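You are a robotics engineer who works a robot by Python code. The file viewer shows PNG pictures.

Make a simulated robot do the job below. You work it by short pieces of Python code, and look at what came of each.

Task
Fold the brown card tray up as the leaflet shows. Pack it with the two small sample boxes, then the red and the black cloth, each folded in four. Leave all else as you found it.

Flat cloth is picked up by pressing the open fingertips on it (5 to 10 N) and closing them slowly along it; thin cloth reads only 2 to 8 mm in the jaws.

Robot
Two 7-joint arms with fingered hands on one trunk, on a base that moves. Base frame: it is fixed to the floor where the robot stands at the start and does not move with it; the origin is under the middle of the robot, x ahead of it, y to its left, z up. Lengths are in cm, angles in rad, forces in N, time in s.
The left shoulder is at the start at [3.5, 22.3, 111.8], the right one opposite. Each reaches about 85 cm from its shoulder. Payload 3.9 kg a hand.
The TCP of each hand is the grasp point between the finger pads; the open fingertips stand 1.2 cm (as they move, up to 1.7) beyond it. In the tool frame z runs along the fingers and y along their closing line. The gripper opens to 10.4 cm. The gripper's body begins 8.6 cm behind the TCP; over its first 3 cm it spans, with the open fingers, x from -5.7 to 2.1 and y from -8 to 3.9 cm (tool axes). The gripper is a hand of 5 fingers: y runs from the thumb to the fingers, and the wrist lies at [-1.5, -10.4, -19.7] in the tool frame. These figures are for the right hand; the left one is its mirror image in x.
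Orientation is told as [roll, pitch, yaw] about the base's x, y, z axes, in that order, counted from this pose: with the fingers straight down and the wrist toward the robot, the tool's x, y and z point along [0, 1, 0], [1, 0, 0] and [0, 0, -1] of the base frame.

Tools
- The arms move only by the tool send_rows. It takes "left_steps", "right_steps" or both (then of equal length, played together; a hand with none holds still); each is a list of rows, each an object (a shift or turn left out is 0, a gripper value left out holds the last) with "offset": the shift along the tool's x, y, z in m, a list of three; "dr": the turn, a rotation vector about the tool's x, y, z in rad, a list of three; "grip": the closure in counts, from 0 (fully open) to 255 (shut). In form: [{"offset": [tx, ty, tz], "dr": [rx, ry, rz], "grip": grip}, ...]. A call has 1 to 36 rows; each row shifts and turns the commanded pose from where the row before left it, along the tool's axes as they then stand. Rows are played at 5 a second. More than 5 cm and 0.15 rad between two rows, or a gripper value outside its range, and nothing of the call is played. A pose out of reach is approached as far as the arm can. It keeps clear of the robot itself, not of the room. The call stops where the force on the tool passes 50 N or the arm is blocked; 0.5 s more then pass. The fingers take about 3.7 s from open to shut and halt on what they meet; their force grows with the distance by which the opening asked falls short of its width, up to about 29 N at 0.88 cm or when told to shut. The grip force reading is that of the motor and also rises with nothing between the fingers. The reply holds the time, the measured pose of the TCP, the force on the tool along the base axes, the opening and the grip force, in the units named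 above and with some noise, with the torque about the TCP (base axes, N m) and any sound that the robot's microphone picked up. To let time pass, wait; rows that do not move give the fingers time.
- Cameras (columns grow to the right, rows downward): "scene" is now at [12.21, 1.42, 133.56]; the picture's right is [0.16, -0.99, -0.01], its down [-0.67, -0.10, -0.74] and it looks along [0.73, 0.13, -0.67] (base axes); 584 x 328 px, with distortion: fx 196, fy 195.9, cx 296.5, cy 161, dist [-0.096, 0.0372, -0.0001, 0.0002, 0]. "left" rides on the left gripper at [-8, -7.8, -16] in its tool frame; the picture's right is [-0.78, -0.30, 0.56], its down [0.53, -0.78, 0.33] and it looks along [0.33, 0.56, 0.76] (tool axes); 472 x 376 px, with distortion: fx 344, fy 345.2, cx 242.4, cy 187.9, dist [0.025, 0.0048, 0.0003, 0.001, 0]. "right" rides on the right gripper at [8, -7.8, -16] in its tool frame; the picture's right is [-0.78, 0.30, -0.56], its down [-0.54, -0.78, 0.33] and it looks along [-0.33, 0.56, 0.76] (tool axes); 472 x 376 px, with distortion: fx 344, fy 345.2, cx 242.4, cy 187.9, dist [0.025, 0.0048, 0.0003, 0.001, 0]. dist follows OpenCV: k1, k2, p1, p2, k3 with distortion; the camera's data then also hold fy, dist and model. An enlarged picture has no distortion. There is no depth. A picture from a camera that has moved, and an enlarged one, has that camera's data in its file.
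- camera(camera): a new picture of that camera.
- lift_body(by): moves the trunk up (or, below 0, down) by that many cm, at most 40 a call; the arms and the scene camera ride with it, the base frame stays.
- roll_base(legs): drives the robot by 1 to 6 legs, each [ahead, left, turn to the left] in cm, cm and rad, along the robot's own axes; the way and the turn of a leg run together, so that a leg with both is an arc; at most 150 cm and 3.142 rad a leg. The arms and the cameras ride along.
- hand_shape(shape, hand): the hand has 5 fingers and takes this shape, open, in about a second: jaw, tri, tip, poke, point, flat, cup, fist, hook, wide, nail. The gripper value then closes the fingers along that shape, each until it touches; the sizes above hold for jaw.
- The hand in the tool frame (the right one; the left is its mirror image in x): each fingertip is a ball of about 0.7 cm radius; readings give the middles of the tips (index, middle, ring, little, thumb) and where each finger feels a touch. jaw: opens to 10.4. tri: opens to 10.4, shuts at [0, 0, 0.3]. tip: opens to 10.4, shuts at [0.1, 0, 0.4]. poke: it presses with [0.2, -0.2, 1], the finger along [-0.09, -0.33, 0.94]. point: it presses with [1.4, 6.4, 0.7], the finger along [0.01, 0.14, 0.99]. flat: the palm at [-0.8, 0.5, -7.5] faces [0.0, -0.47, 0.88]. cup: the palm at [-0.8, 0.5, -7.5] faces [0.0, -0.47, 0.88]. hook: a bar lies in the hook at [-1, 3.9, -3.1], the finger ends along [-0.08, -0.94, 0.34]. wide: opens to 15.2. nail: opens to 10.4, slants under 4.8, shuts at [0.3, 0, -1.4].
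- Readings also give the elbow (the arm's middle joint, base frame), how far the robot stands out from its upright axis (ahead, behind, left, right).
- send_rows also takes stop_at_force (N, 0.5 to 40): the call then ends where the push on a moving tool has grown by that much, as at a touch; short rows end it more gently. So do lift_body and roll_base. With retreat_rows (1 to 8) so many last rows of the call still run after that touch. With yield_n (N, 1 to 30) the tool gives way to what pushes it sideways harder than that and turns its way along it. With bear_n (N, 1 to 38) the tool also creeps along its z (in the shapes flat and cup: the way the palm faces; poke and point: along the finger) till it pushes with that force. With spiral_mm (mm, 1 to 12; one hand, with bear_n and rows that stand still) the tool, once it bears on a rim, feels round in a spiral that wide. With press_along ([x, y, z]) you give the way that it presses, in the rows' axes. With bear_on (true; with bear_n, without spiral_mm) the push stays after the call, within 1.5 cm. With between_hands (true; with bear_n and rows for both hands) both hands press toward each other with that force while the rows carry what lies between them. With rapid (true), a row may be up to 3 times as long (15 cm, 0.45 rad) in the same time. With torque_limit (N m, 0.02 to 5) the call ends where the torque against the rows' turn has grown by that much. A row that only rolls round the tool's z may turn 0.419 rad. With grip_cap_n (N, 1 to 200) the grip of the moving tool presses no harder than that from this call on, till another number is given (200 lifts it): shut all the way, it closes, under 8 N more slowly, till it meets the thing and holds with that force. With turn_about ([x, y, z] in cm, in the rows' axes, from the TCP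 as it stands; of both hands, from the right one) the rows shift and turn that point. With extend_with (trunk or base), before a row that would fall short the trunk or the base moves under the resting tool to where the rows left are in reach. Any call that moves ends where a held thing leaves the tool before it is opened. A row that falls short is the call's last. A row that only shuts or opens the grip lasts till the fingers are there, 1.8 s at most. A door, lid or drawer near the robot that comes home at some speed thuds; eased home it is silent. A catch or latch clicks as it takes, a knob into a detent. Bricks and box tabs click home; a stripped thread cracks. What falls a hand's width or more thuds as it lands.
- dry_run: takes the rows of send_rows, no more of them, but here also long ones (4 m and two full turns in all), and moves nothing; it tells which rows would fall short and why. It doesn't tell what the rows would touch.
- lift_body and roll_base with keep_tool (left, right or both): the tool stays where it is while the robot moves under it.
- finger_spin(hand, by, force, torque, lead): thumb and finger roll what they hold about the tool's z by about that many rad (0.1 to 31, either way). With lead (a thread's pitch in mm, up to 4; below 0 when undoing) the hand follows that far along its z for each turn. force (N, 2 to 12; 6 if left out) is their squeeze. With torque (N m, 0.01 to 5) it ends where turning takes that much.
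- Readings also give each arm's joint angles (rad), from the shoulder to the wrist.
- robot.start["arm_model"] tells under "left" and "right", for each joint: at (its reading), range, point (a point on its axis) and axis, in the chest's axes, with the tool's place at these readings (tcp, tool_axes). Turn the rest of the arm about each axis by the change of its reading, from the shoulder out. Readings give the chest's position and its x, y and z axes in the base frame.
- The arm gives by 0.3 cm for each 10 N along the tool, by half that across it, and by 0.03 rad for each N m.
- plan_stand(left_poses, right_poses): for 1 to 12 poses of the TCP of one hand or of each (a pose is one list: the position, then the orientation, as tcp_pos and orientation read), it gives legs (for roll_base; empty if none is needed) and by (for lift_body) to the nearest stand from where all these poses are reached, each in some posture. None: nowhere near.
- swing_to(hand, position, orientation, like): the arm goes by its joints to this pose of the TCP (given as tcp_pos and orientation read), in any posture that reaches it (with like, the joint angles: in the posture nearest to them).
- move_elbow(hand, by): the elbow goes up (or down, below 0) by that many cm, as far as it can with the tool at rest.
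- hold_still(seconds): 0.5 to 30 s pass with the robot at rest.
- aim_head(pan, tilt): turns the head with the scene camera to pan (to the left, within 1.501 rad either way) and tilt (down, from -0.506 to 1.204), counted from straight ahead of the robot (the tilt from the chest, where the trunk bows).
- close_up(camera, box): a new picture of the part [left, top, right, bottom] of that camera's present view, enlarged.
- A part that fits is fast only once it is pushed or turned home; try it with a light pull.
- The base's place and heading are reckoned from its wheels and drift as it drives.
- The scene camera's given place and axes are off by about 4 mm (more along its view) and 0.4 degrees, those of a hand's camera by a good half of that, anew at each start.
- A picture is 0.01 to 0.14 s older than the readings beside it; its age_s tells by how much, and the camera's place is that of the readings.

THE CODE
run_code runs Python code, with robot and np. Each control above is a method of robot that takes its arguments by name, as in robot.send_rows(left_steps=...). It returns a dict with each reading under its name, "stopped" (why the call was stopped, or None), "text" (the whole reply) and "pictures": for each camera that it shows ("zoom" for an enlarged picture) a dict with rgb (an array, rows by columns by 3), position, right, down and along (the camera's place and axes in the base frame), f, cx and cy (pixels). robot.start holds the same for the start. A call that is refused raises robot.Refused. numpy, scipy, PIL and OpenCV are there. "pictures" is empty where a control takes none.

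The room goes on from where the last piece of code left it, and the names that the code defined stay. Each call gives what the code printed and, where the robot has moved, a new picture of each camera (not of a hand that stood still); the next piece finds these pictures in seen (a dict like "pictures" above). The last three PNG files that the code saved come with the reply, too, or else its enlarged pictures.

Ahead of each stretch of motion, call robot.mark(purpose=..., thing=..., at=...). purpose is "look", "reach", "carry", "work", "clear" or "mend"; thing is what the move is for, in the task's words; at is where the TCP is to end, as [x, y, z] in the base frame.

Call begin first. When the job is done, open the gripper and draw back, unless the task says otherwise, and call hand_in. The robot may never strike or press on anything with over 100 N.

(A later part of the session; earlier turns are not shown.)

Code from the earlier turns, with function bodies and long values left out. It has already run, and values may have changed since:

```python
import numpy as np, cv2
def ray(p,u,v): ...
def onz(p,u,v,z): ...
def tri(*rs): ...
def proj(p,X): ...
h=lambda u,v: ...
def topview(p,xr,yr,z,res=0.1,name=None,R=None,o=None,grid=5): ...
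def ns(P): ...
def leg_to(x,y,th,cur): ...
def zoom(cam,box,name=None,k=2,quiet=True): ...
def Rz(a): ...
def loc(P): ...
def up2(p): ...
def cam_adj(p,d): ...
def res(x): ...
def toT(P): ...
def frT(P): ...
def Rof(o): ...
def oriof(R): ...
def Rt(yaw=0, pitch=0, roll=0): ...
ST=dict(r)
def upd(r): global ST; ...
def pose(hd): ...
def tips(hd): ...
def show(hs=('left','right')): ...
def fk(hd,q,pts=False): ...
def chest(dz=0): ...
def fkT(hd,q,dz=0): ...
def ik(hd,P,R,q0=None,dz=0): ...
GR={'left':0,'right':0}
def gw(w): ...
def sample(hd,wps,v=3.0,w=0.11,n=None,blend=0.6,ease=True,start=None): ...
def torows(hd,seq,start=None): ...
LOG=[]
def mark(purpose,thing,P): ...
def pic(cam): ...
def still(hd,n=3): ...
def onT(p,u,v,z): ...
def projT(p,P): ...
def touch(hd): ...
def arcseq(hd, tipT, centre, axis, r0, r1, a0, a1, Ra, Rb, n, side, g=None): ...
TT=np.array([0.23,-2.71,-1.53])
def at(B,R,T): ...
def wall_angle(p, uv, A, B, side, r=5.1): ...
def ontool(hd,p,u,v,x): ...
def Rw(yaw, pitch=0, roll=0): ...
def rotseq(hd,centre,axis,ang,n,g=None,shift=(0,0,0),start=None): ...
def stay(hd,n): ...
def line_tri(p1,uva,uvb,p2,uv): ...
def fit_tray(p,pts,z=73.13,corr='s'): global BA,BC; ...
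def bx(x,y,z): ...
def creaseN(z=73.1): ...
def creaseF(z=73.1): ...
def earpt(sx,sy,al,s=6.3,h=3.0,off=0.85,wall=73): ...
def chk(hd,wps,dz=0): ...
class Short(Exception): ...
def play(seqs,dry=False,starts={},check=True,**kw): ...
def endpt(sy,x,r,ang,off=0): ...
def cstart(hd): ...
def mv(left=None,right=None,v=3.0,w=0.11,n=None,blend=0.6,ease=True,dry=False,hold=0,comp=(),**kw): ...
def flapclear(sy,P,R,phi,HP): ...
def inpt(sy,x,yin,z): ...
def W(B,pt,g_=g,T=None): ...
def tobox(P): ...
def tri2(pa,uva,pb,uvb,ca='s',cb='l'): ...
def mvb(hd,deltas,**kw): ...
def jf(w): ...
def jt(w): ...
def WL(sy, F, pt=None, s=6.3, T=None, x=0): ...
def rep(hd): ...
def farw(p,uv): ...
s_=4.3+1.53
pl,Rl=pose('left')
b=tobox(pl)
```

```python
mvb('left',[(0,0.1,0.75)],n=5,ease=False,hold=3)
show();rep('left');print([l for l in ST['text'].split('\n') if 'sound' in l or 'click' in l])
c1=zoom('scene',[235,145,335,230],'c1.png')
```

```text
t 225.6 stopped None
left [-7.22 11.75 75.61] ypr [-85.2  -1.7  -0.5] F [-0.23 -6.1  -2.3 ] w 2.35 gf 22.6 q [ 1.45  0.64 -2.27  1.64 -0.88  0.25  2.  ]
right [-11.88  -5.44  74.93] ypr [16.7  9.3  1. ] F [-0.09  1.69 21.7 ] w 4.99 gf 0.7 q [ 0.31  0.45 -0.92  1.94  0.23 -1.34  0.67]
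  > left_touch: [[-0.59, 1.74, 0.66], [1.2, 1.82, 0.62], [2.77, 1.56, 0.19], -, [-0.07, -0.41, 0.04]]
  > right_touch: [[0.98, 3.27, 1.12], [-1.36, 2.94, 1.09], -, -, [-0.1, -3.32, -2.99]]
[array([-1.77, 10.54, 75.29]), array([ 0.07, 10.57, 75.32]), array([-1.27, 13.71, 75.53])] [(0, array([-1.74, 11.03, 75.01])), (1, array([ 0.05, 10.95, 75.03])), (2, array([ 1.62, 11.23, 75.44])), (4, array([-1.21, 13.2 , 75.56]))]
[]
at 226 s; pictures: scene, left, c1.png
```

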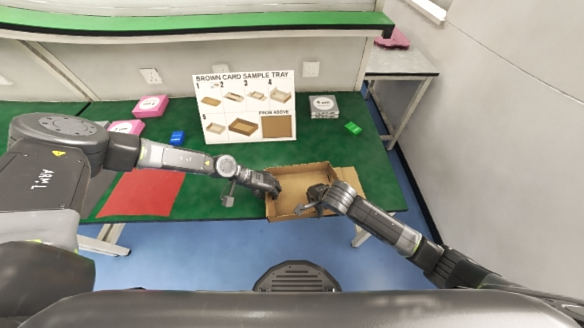

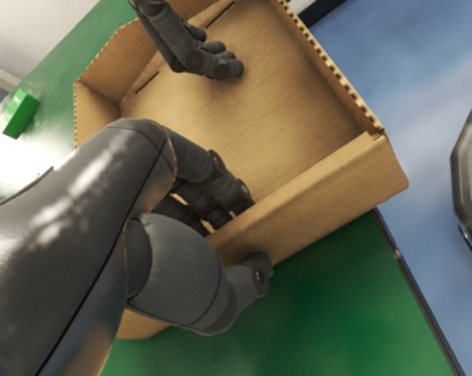

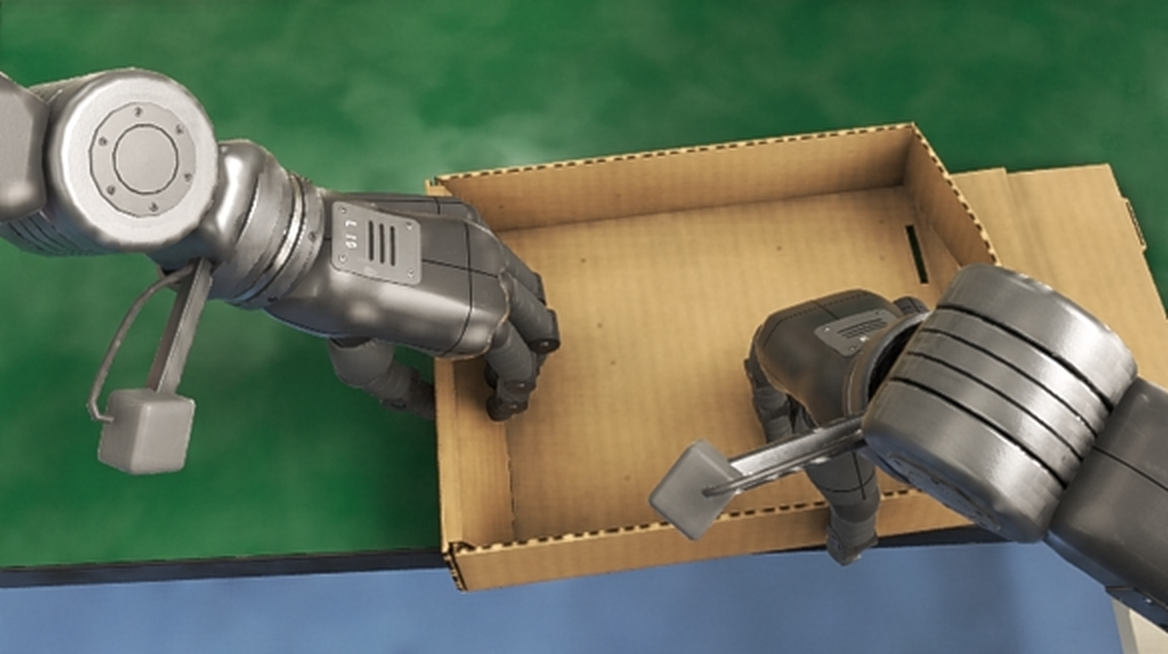

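```python
c3=zoom('scene',[258,195,290,225],'c3.png');c4=zoom('left',[335,105,420,195],'c4.png');c5=zoom('scene',[258,162,290,190],'c5.png')
```

```text
at 226 s; pictures: c3.png, c4.png, c5.png
```

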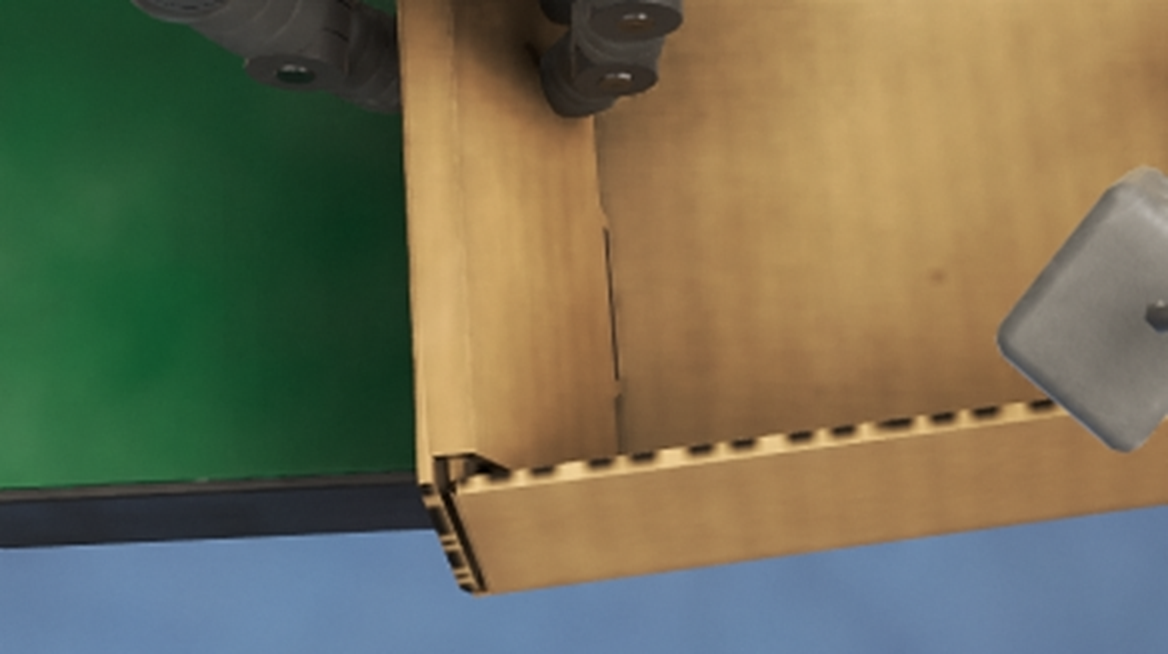

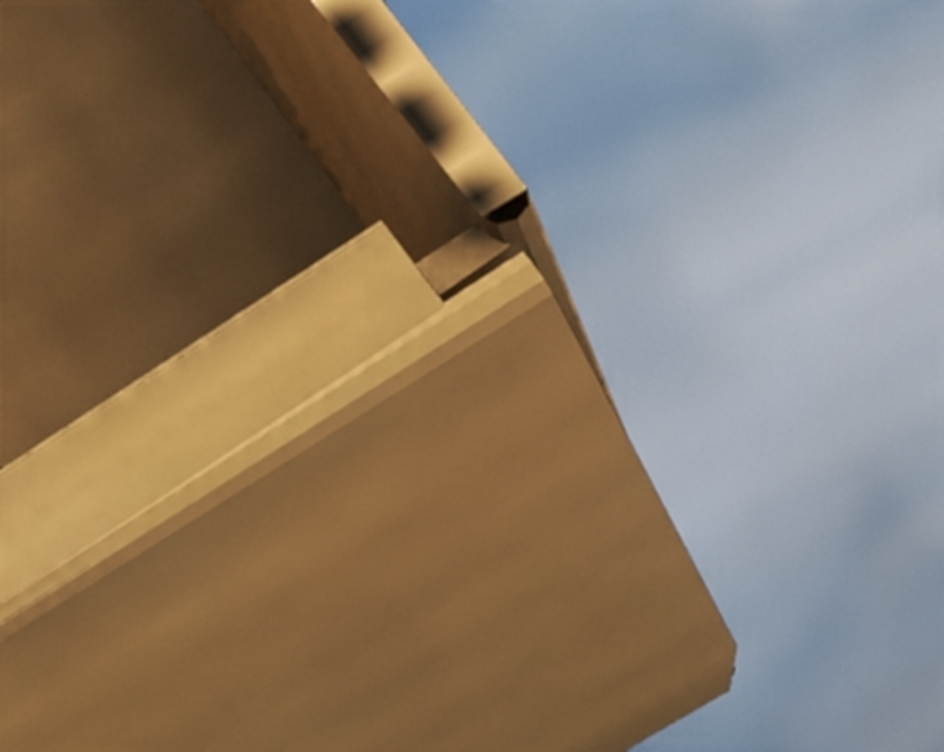

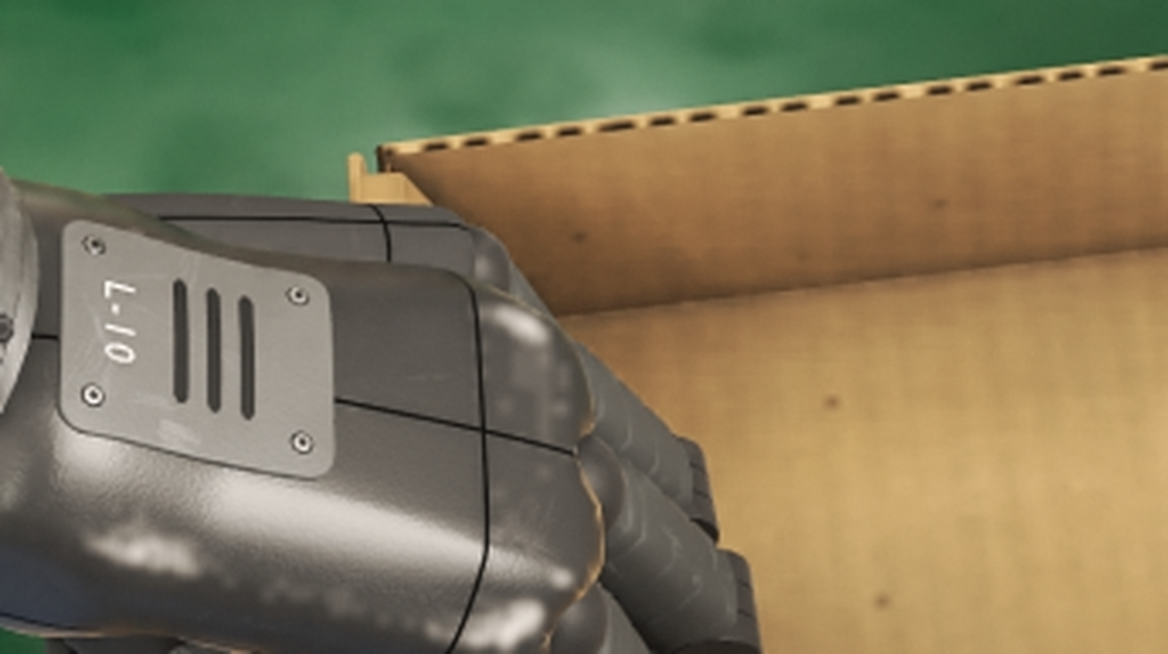

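```python
def sounds(): print([l for l in ST['text'].split('\n') if 'sound' in l or 'click' in l or 'hear' in l])
axl=Rz(BA)@[1,0,0]
seq=rotseq('left',bx(0,12.9,75.3),axl,-18,8,g=255,shift=Rz(BA)@[0,-0.15,0.0]);print(tobox(seq[-1][0]+seq[-1][1]@np.array(ST['left_fingertips'][1])),tobox(seq[-1][0]+seq[-1][1]@np.array(ST['left_fingertips'][4])))
play({'left':seq+[seq[-1]]*2},grip_cap_n=200,stop_at_force=20)
show();rep('left');sounds()
c1=zoom('scene',[235,145,335,230],'c1.png')
```

```text
[ 0.07 10.54 76.03] [-1.27 13.59 75.27]
t 227.8 stopped None
left [-7.21 12.12 75.45] ypr [-85.4 -18.9  -0.4] F [-0.14  3.75 -4.3 ] w 1.32 gf 29.2 q [ 0.99  0.83 -1.72  1.53 -0.65  0.5   1.45]
right [-11.86  -5.44  74.93] ypr [16.5  9.3  0.9] F [ 0.07 -0.07 21.7 ] w 4.97 gf 0.0 q [ 0.31  0.45 -0.92  1.94  0.23 -1.34  0.67]
  > left_touch: [[-0.74, 0.95, 0.14], [1.1, 0.97, 0.17], [2.73, 1.12, -0.16], [4.2, 1.44, -1.27], [-0.13, -0.04, 0.09]]
  > right_touch: [[0.99, 3.21, 1.1], [-1.16, 2.9, 1.08], -, -, [-0.09, -3.29, -3.02]]
[array([-1.7 , 11.74, 75.54]), array([ 0.04, 11.76, 75.65]), array([-1.19, 13.55, 75.38])] [(0, array([-1.84, 12.22, 75.63])), (1, array([-0.  , 12.19, 75.6 ])), (2, array([ 1.63, 12.14, 75.95])), (3, array([ 3.11, 12.19, 77.09])), (4, array([-1.22, 13.17, 75.35]))]
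[]
at 228 s; pictures: scene, left, c1.png
```

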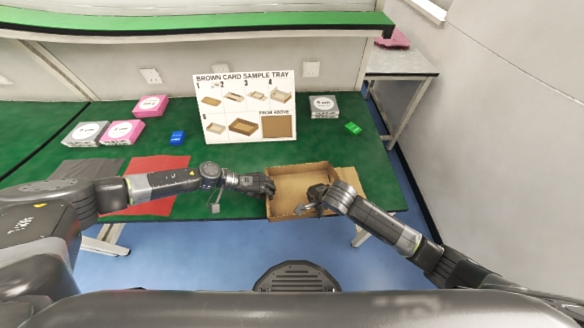

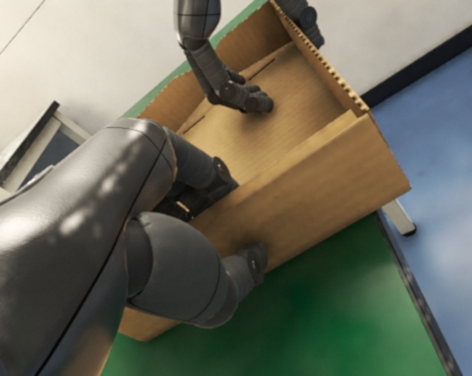

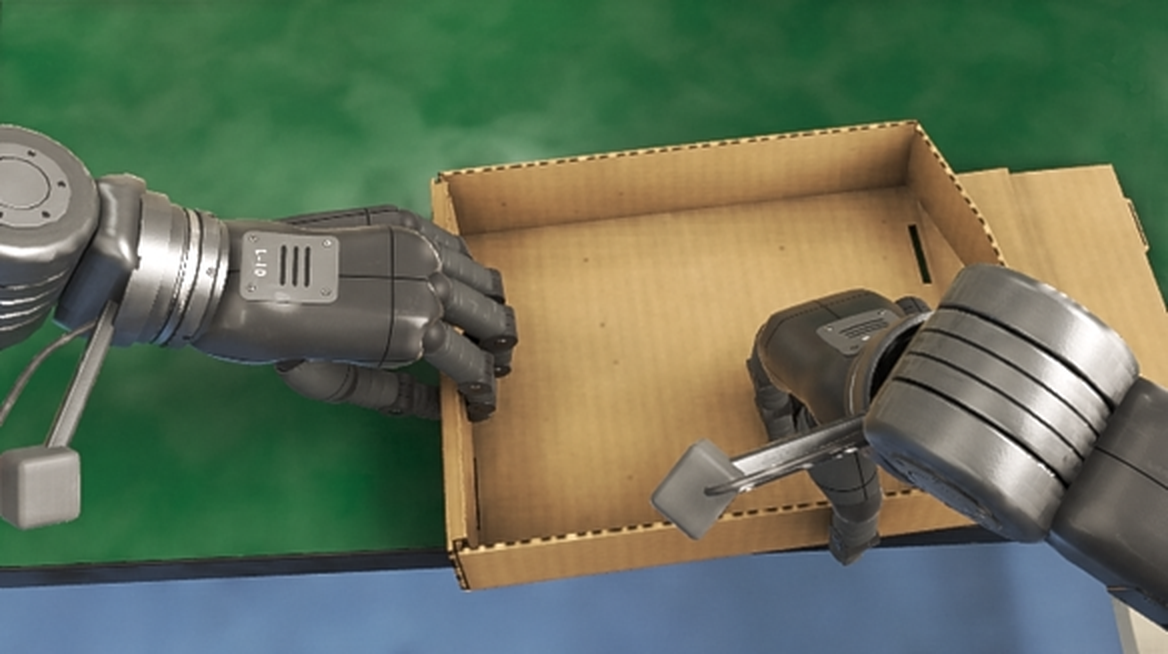

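```python
seq=rotseq('left',bx(0,12.9,75.4),axl,26,8,g=255,shift=Rz(BA)@[0,0.15,-0.55])
play({'left':seq+[seq[-1]]*2},stop_at_force=30)
show();rep('left');sounds()
c1=zoom('scene',[235,145,335,230],'c1.png');c3=zoom('scene',[258,195,290,225],'c3.png')
```

```text
t 230.0 stopped None
left [-7.12 11.94 75.53] ypr [-85.2   6.   -0.3] F [-0.65  2.87  7.4 ] w 1.34 gf 29.4 q [ 1.6   0.46 -2.5   1.66 -0.9   0.17  2.2 ]
right [-11.88  -5.46  74.93] ypr [16.5  9.3  0.9] F [ 0.38  0.73 21.4 ] w 4.99 gf 0.5 q [ 0.31  0.45 -0.92  1.94  0.23 -1.34  0.67]
  > left_touch: [[-0.68, 0.83, 0.51], [1.12, 0.77, 0.22], [2.61, 0.81, -0.07], -, [-0.23, -0.07, -0.04]]
  > right_touch: [[1.0, 3.23, 1.08], [-1.25, 2.84, 1.18], -, -, [-0.1, -3.3, -3.02]]
[array([-1.68, 11.84, 75.02]), array([ 0.12, 11.7 , 75.23]), array([-1.18, 13.53, 75.64])] [(0, array([-1.71, 12.2 , 74.94])), (1, array([ 0.1 , 12.23, 75.22])), (2, array([ 1.59, 12.16, 75.5 ])), (4, array([-1.26, 13.04, 75.58]))]
[]
at 230 s; pictures: scene, left, c1.png, c3.png
```

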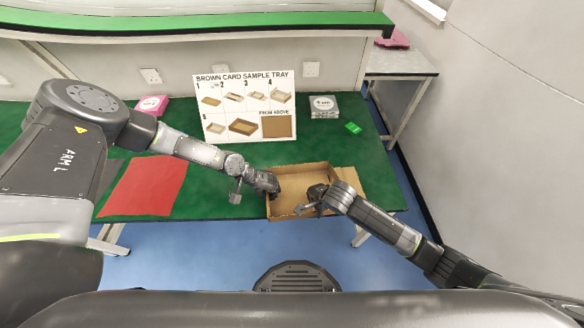

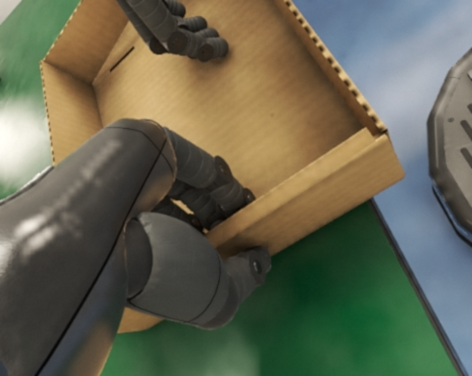

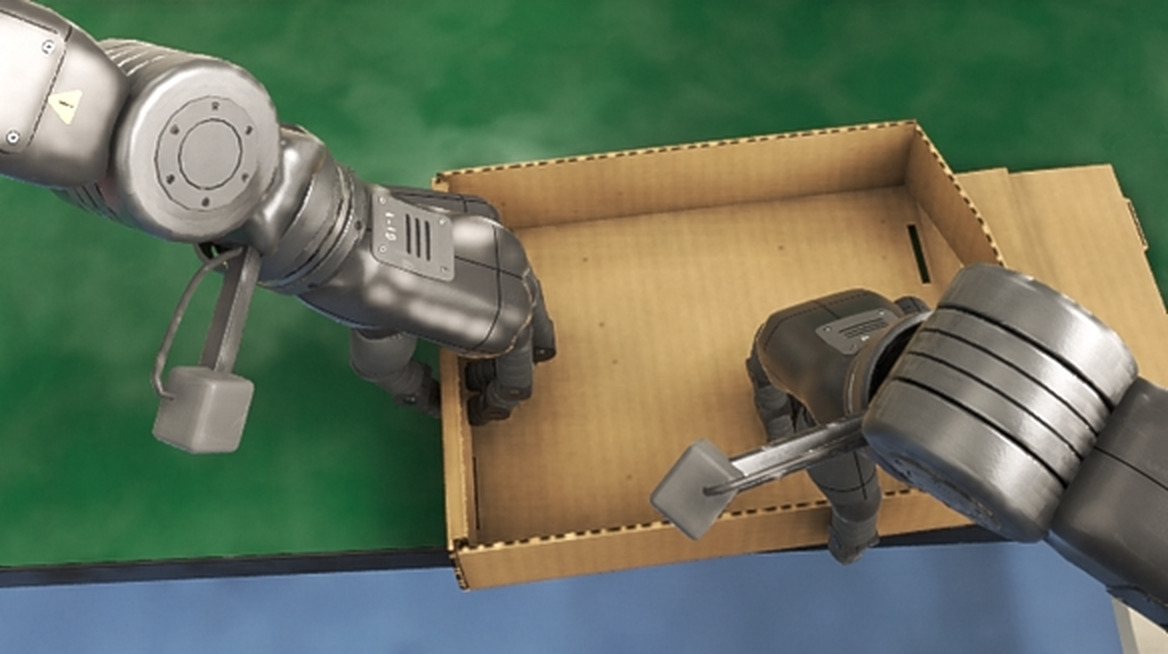

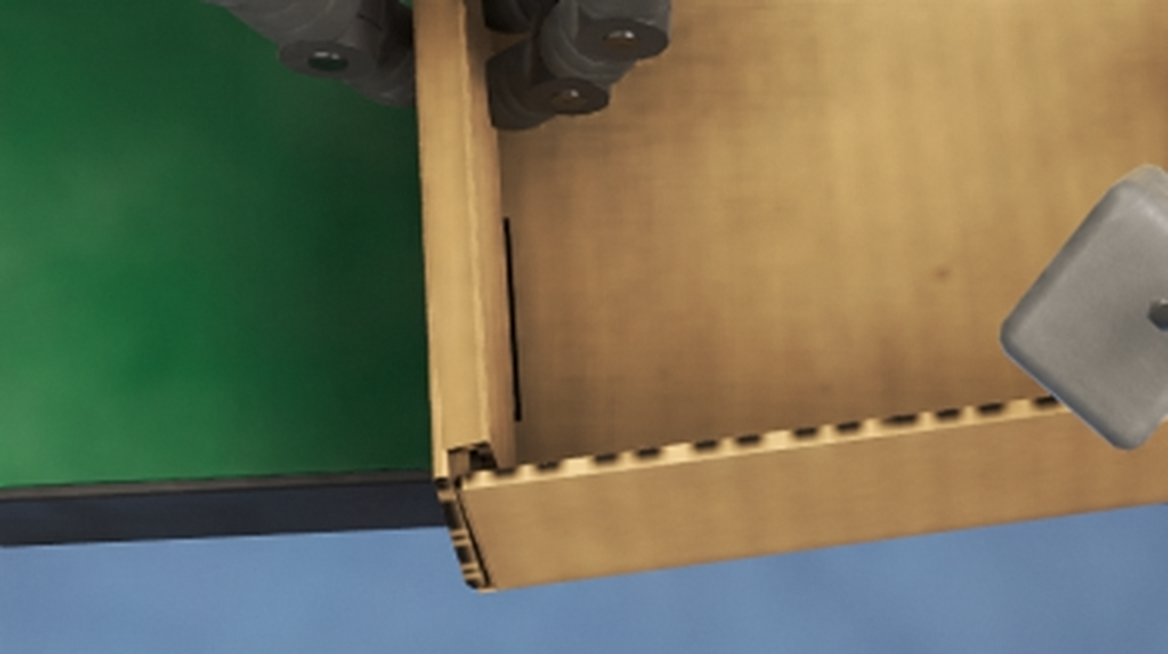

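```python
known=set(l.split(':')[0] for l in robot.start['text'].split('\n'))
def extra(tx): return [l for l in tx.split('\n') if l.split(':')[0] not in known and not any(w in l for w in['_touch','mean force','joints allow','still pressing'])]
for i in range(-5,0):print(i,extra(LOG[i]))
print(list(ST.keys()))
c4=zoom('left',[335,105,420,195],'c4.png')
```

```text
-5 []
-4 []
-3 []
-2 []
-1 []
['stopped', 'text', 'time', 'left_tcp_pos', 'left_orientation', 'left_force', 'left_moment', 'left_width', 'left_gripper_force', 'left_shape', 'left_fingertips', 'left_joint angles', 'left_elbow', 'right_tcp_pos', 'right_orientation', 'right_force', 'right_moment', 'right_width', 'right_gripper_force', 'right_shape', 'right_fingertips', 'right_joint angles', 'right_elbow', 'trunk travel left (down, up)', 'robot x, y, heading', 'stands out', 'chest position', 'chest axes', 'head pan, tilt', 'pictures', "left joints allow a turn about the tool's z of", "right joints allow a turn about the tool's z of", 'left_touch', 'stopped in row 9 (left hand)', 'left_mean force', 'left_still pressing with', 'right_mean force', 'right_touch', 'stopped in row 7 (right hand)', 'stopped in row 4 (right hand)', 'right_still pressing with', 'stopped in row 7 (left hand)', 'left hand out of reach, approached as far as the arm can', 'stopped in row 4 (left hand)', 'stopped in row 5 (right hand)', 'stopped in row 5 (left hand)']
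at 230 s; pictures: c4.png
```

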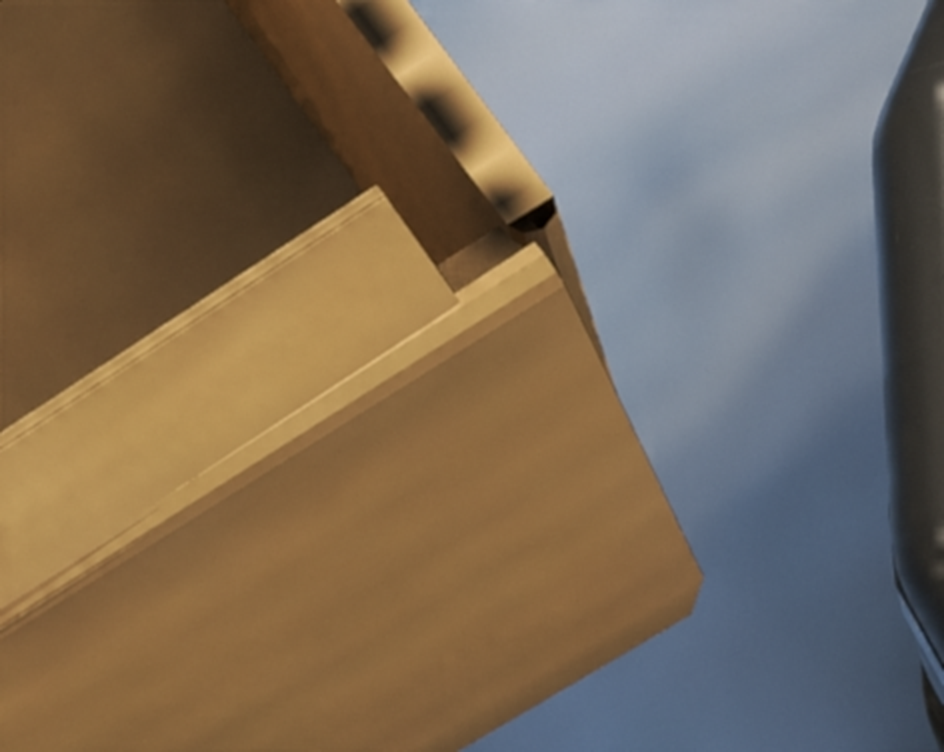

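```python
pl,Rl=pose('left')
mv(left=[(pl+[0,0,-0.2],None,255)],n=4,ease=False,hold=3,grip_cap_n=8)
show();rep('left');print(extra(ST['text']))
c3=zoom('scene',[258,195,290,225],'c3.png');c4=zoom('left',[335,105,420,195],'c4.png')
```

```text
t 231.6 stopped None
left [-7.13 11.9  75.28] ypr [-85.2   6.3  -0.4] F [-0.53  1.81  5.1 ] w 1.54 gf 8.0 q [ 1.6   0.46 -2.5   1.65 -0.9   0.17  2.21]
right [-11.88  -5.47  74.93] ypr [16.5  9.3  0.9] F [ 0.31  0.8  21.5 ] w 4.97 gf 0.3 q [ 0.31  0.45 -0.92  1.94  0.23 -1.34  0.67]
  > left_touch: [[-0.67, 0.8, 0.42], [1.09, 0.84, 0.4], [2.68, 0.8, 0.06], -, [-0.17, -0.2, -0.05]]
  > right_touch: [[1.01, 3.29, 1.1], [-1.26, 2.91, 1.12], -, -, [-0.17, -3.35, -2.94]]
  > heard: click, click
[array([-1.68, 11.71, 74.85]), array([ 0.04, 11.65, 74.68]), array([-1.31, 13.56, 75.23])] [(0, array([-1.7 , 12.19, 74.78])), (1, array([ 0.05, 12.14, 74.78])), (2, array([ 1.65, 12.15, 75.11])), (4, array([-1.2 , 13.13, 75.35]))]
['heard: click, click']
at 232 s; pictures: scene, c3.png, c4.png
```

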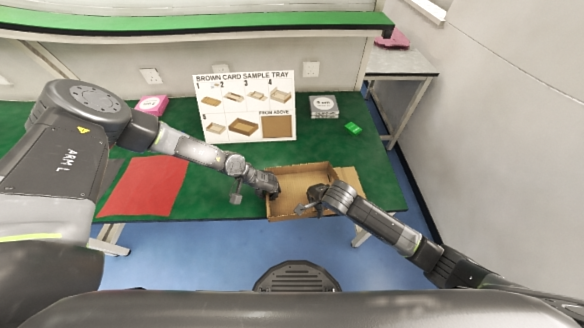

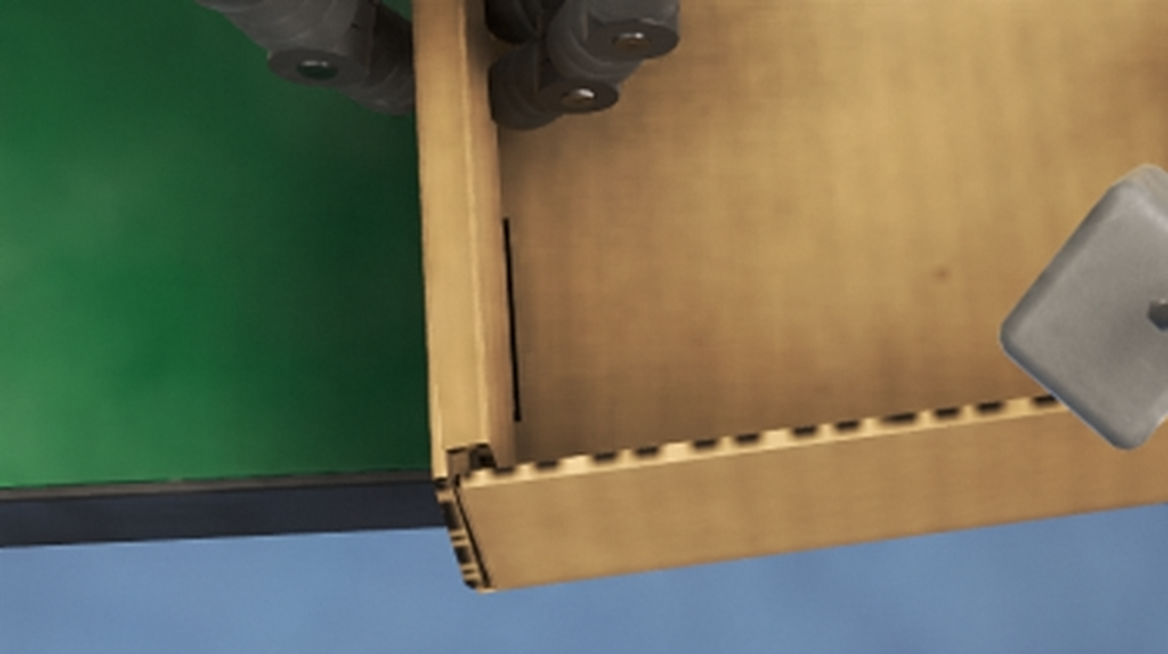

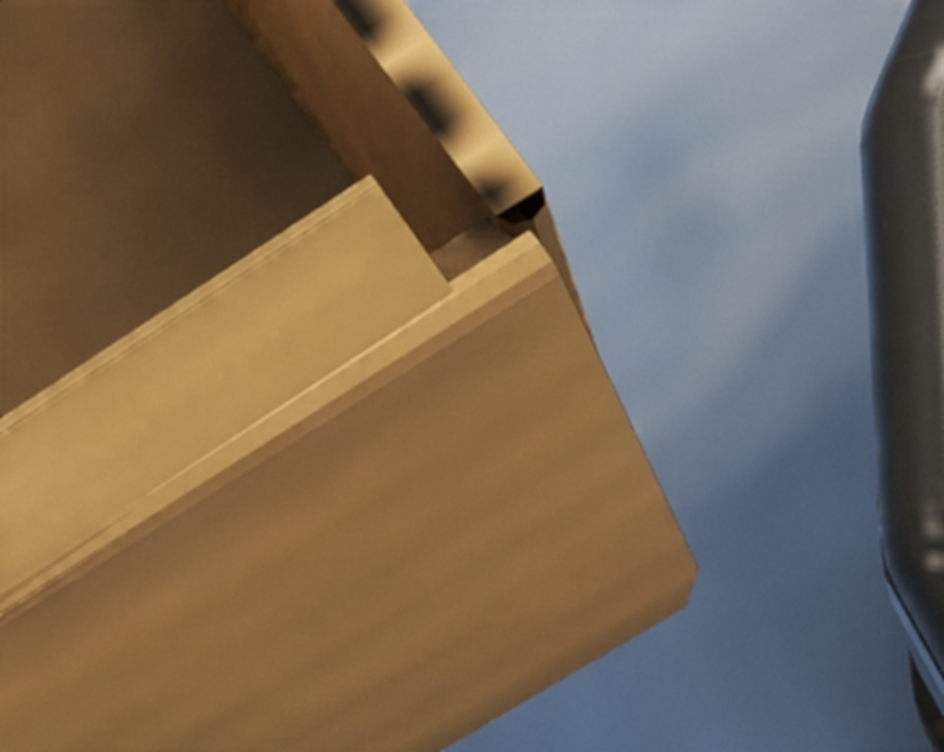

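```python
pr,Rr=pose('right')
mark('clear','brown card tray',[-16,-20,83])
mv(right=[(pr+[-0.3,0,0.7],None,gw(6.5)),(pr+[-0.6,0,6],Rt(20,3),gw(6.5)),([-16,-21,83],Rw(30,-15),gw(6.5))],v=3,blend=0.4,comp=['right'])
upd(robot.hand_shape(shape='nail',hand='right'));GR['right']=0
show();print(extra(LOG[-1]))
c1=zoom('scene',[235,145,375,230],'c1.png')
```

```text
t 235.8 stopped None
left [-7.07 11.82 75.19] ypr [-85.2   6.4  -0.4] F [-0.31  1.75  4.1 ] w 1.45 gf 7.9 q [ 1.6   0.46 -2.5   1.65 -0.9   0.17  2.21]
right [-15.99 -21.03  83.39] ypr [ 31.3 -10.6  -7.6] F [-0.02  0.42  0.5 ] w 9.06 gf 0.0 q [-0.08  1.22 -0.67  2.36  0.12 -0.7   0.73]
  > left_touch: [[-0.65, 0.74, 0.39], [1.18, 0.81, 0.42], [2.73, 0.75, 0.0], -, [-0.18, -0.21, -0.06]]
[]
at 236 s; pictures: scene, right, c1.png
```

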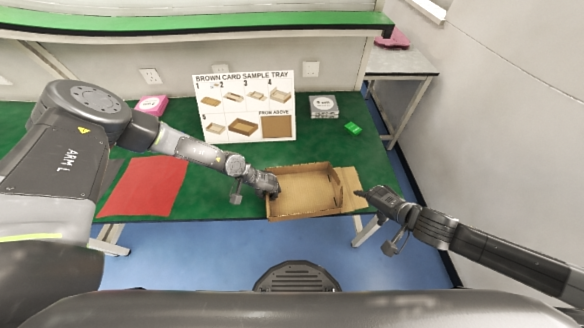

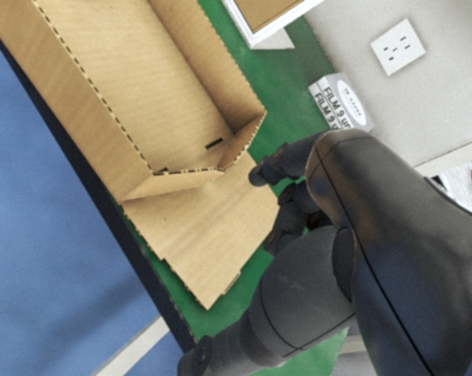

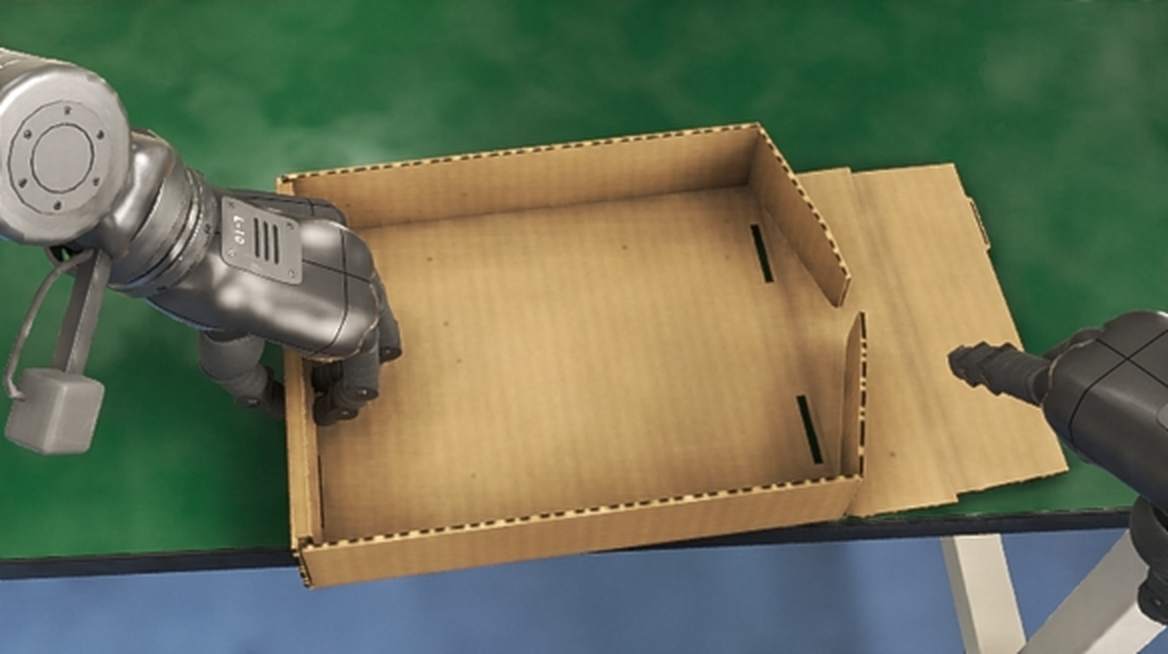

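```python
fit_tray(c1,dict(sFR1=(754,225),sFR2=(771,281),sNR1=(800,396),sNR2=(819,463)))
pl,Rl=pose('left');bl=tobox(pl);Rb=Rz(-BA)@Rl
tC,tA=np.array([-6.6,-0.8]),np.radians(-2.5)
Pn=Rz(tA)@bl+np.r_[tC,0.2];Rn=Rz(tA)@Rb
mark('work','brown card tray (slide it to the bench edge)',Pn)
mv(left=[(Pn,Rn,255)],v=0.6,w=0.025,grip_cap_n=16,hold=1)
show();c1=zoom('scene',[235,145,375,230],'c1.png')
```

```text
tray [-4.94 -0.87] 5.09 res 0.06
t 238.1 stopped None
left [-7.08 12.1  75.22] ypr [-92.7   6.6  -0.7] F [-0.35 -0.09  1.6 ] w 1.21 gf 15.7 q [ 1.54  0.51 -2.38  1.61 -0.96  0.33  2.09]
right [-15.96 -21.05  83.38] ypr [ 31.3 -10.6  -7.6] F [0.07 0.07 0.5 ] w 9.02 gf 0.1 q [-0.07  1.22 -0.67  2.36  0.13 -0.7   0.73]
  > left_touch: [[-0.62, 1.08, 0.53], [0.96, 0.82, 0.41], -, -, [-0.25, 0.01, 0.0]]
at 238 s; pictures: scene, left, c1.png
```

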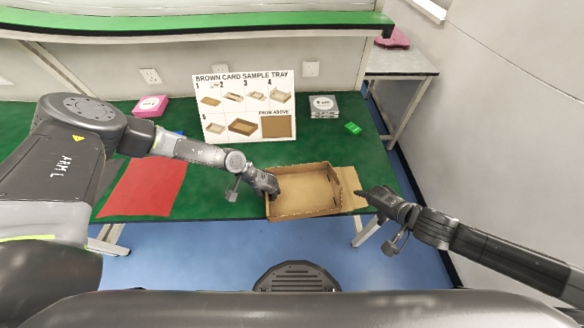

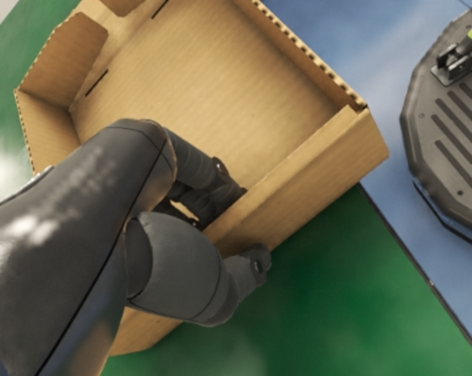

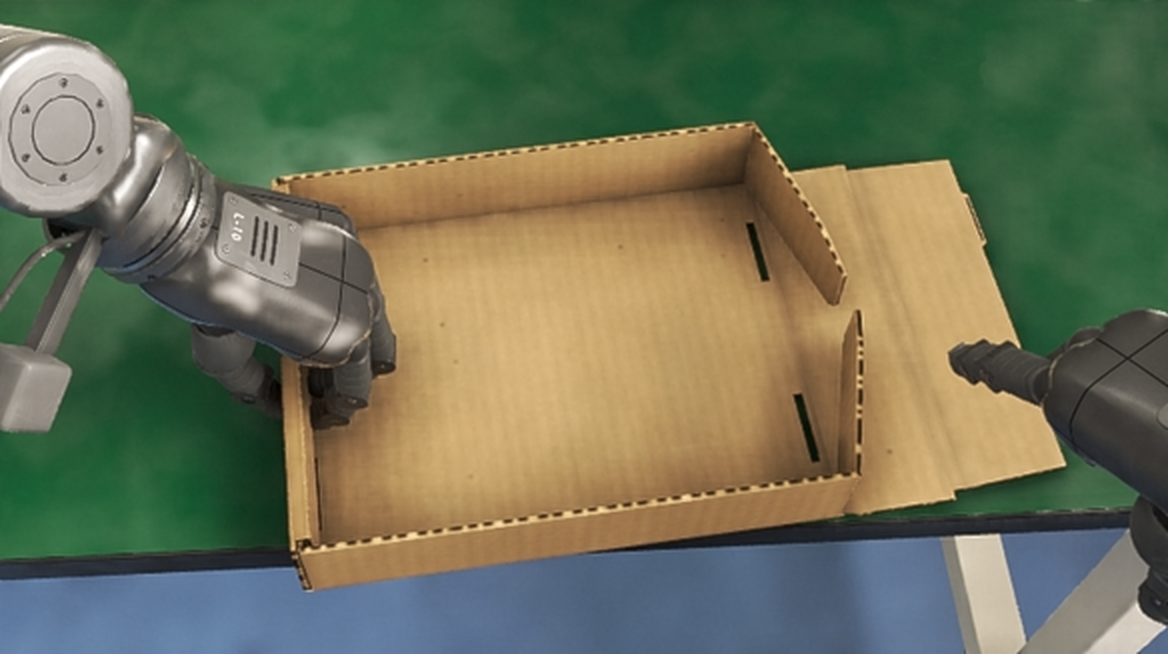

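```python
fit_tray(c1,dict(sFR1=(750,223),sFR2=(766,280),sNR1=(797,394),sNR2=(816,461)))
TIo=np.array(ST['right_fingertips'][0]);print(TIo)
RK=Rt(15,-8);B0=bx(-8.3,-8.5,77.0)
piv=bx(-1.2,12.7,77.0);Bc=bx(-9.0,-8.5,77.0);B1=piv+Rz(np.radians(-7.7))@(Bc-piv);print(B0,B1)
mark('work','brown card tray (slide it to the bench edge)',at(B1,RK,TIo))
mv(right=[(at(B0+[0,0,4.5],RK,TIo),RK,None),(at(B0,RK,TIo),RK,None)],v=3,blend=0.3)
mv(right=[(at(B1,RK,TIo),RK,None)],v=0.7)
show();rep('right');c1=zoom('scene',[235,145,375,230],'c1.png')
```

```text
tray [-4.92 -0.7 ] 5.52 res 0.01
[0.1  5.76 0.21]
[-12.37  -9.96  77.  ] [-15.94  -9.06  77.  ]
t 242.6 stopped None
left [-7.1  12.12 75.24] ypr [-92.9   6.6  -0.6] F [-1.49 -1.22  1.4 ] w 1.21 gf 16.3 q [ 1.54  0.51 -2.38  1.61 -0.96  0.33  2.09]
right [-21.41 -10.6   76.52] ypr [14.5 -8.   0.1] F [2.5  0.85 1.4 ] w 8.93 gf 0.1 q [-0.23  0.71 -0.81  2.29 -0.3  -1.02  0.86]
  > left_touch: [[-0.6, 0.95, 0.5], [1.08, 0.89, 0.42], [2.84, 0.92, 0.13], -, [0.02, -0.12, 0.04]]
  > right_touch: [[0.39, 4.85, -1.37], -, -, -, -]
[array([-11.89,  -7.4 ,  76.94]), array([-18.27,  -9.34,  81.08]), array([-23.1 ,  -9.19,  75.62])] [(0, array([-12.86,  -7.17,  78.55]))]
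at 243 s; pictures: scene, right, c1.png
```

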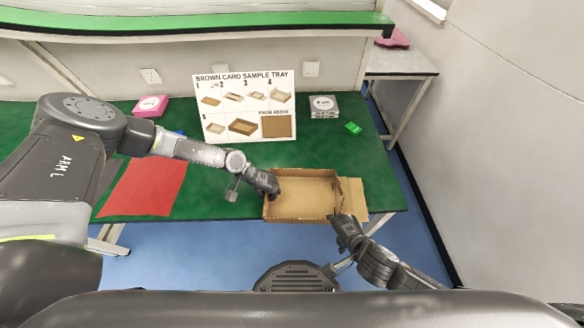

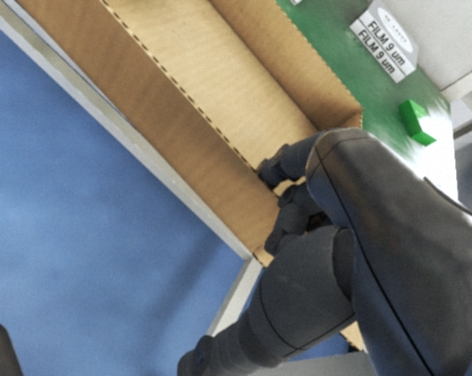

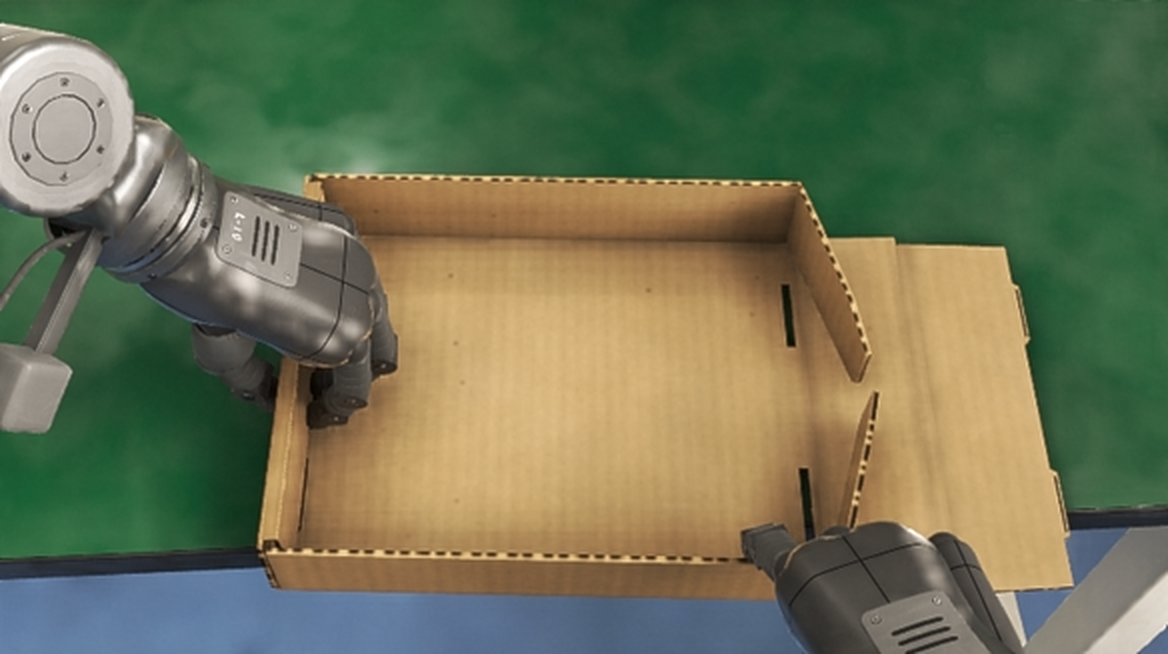

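```python
fit_tray(c1,dict(sFR1=(786,285),sFR2=(791,346),sNR1=(805,469),sNR2=(810,539)))
print(bx(-9.1,-23,73.3));YB=np.degrees(BA)
HL=bx(-0.6,5.5,75.2);RHL=Rt(-35+YB)
mark('reach','brown card tray (hold the base down)',HL-[0,0,0.8])
pl,Rl=pose('left');pr,Rr=pose('right')
R1=Rt(35+YB,-30);Pc=at(endpt(-1,-7.8,10.2,-6.5),R1,TT)
mv(left=[(pl,None,gw(3.2)),(pl+[0,-0.5,5.5],Rt(-85,3),gw(6)),(HL+[0,0,5.5],RHL,gw(9)),(HL,RHL,0)],
   right=[(pr+[0.8,0,0.3],None,None),(pr+[1,-0.5,4.5],None,gw(8)),(Pc+[-2.3,-1.5,8],Rt(30,-24),gw(5)),(Pc+[-2.3,-1.5,4],R1,gw(4))],v=3,w=0.13,blend=0.35,grip_cap_n=200)
mv(left=[(HL-[0,0,1.5],None,None)],v=0.4,ease=False,stop_at_force=10)
upd(robot.send_rows(left_steps=still('left',2),bear_n=28,bear_on=True))
show();rep('left');c1=zoom('scene',[235,145,375,230],'c1.png')
```

```text
tray [-6.92 -0.85] -3.74 res 0.07
[-17.5  -23.21  73.3 ]
left hand would fall short: row 18 (row 18: joint 5, 7 at its end (1 is at the shoulder); short by 0.4 cm and 0.035 rad; another posture of the arm reaches the last pose; with extend_with the robot looks for a place from which the rows are in reach)
left fingertips at the last pose, as now bent (base frame): [[116.6, -77.9, 74.8], [116.6, -76.2, 74.8], [116.4, -74.5, 75.1], [116.4, -73.0, 76.5], [114.5, -77.4, 75.2]]
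right fingertips at the last pose, as now bent (base frame): [[128.9, -99.6, 78.2], [127.7, -106.9, 79.9], [129.0, -108.0, 80.4], [129.9, -108.7, 81.0], [126.1, -108.9, 73.0]]
Traceback (most recent call last):
  File "code91", line 8, in <module>
    mv(left=[(pl,None,gw(3.2)),(pl+[0,-0.5,5.5],Rt(-85,3),gw(6)),(HL+[0,0,5.5],RHL,gw(9)),(HL,RHL,0)],
    ~~^^^^^^^^^^^^^^^^^^^^^^^^^^^^^^^^^^^^^^^^^^^^^^^^^^^^^^^^^^^^^^^^^^^^^^^^^^^^^^^^^^^^^^^^^^^^^^^^
  File "code55", line 12, in mv
    return play(seqs,dry,starts=s0,**kw)
  File "code45", line 11, in play
    if 'every row is in reach' not in tx: print(tx);raise Short()
                                                    ^^^^^^^^^^^^^
Short
at 243 s; pictures: scene
```

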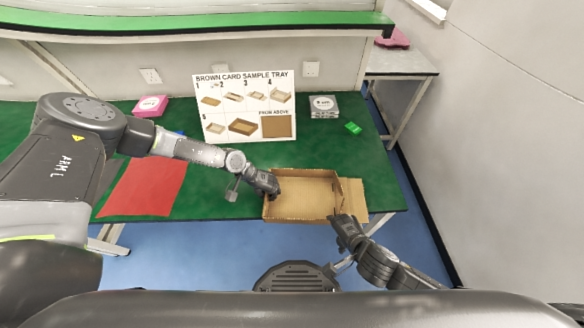

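```python
HL=bx(-1.0,4.4,75.2);RHL=Rt(-82+YB)
mark('reach','brown card tray (hold the base down)',HL-[0,0,0.8])
mv(left=[(pl,None,gw(3.2)),(pl+[0,-0.5,5.3],Rt(-90,3),gw(6)),(HL+[0,0,5.3],RHL,gw(9.5)),(HL,RHL,0)],
   right=[(pr+[0.8,0,0.3],None,None),(pr+[1,-0.5,4.5],None,gw(8)),(Pc+[-2.3,-1.5,8],Rt(30,-24),gw(5)),(Pc+[-2.3,-1.5,4],R1,gw(4))],v=3,w=0.13,blend=0.35,grip_cap_n=200)
mv(left=[(HL-[0,0,1.5],None,None)],v=0.4,ease=False,stop_at_force=10)
upd(robot.send_rows(left_steps=still('left',2),bear_n=28,bear_on=True))
show();rep('left');c1=zoom('scene',[235,145,375,230],'c1.png')
```

```text
t 251.1 stopped None
left [-7.5   3.49 74.19] ypr [-85.2  -1.4   0.6] F [-1.02  3.06 19.  ] w 10.08 gf 0.1 q [ 1.46  0.38 -2.35  1.58 -1.1   0.11  2.4 ]
right [-15.82 -23.33  76.1 ] ypr [ 31.4 -29.8  -0.1] F [ 0.22 -0.06  0.8 ] w 4.14 gf 0.0 q [-0.5   0.92 -0.28  1.93 -0.37  0.09  0.96]
  > left_touch: [-, [0.8, 6.1, 1.02], -, -, [0.04, -6.1, 0.75]]
[array([-0.64, -1.58, 74.02]), array([ 0.97, -1.37, 74.  ]), array([-1.75, 10.17, 73.93])] [(1, array([ 0.85, -1.64, 73.32])), (4, array([-1.72, 10.32, 73.29]))]
at 251 s; pictures: scene, right, left, c1.png
```

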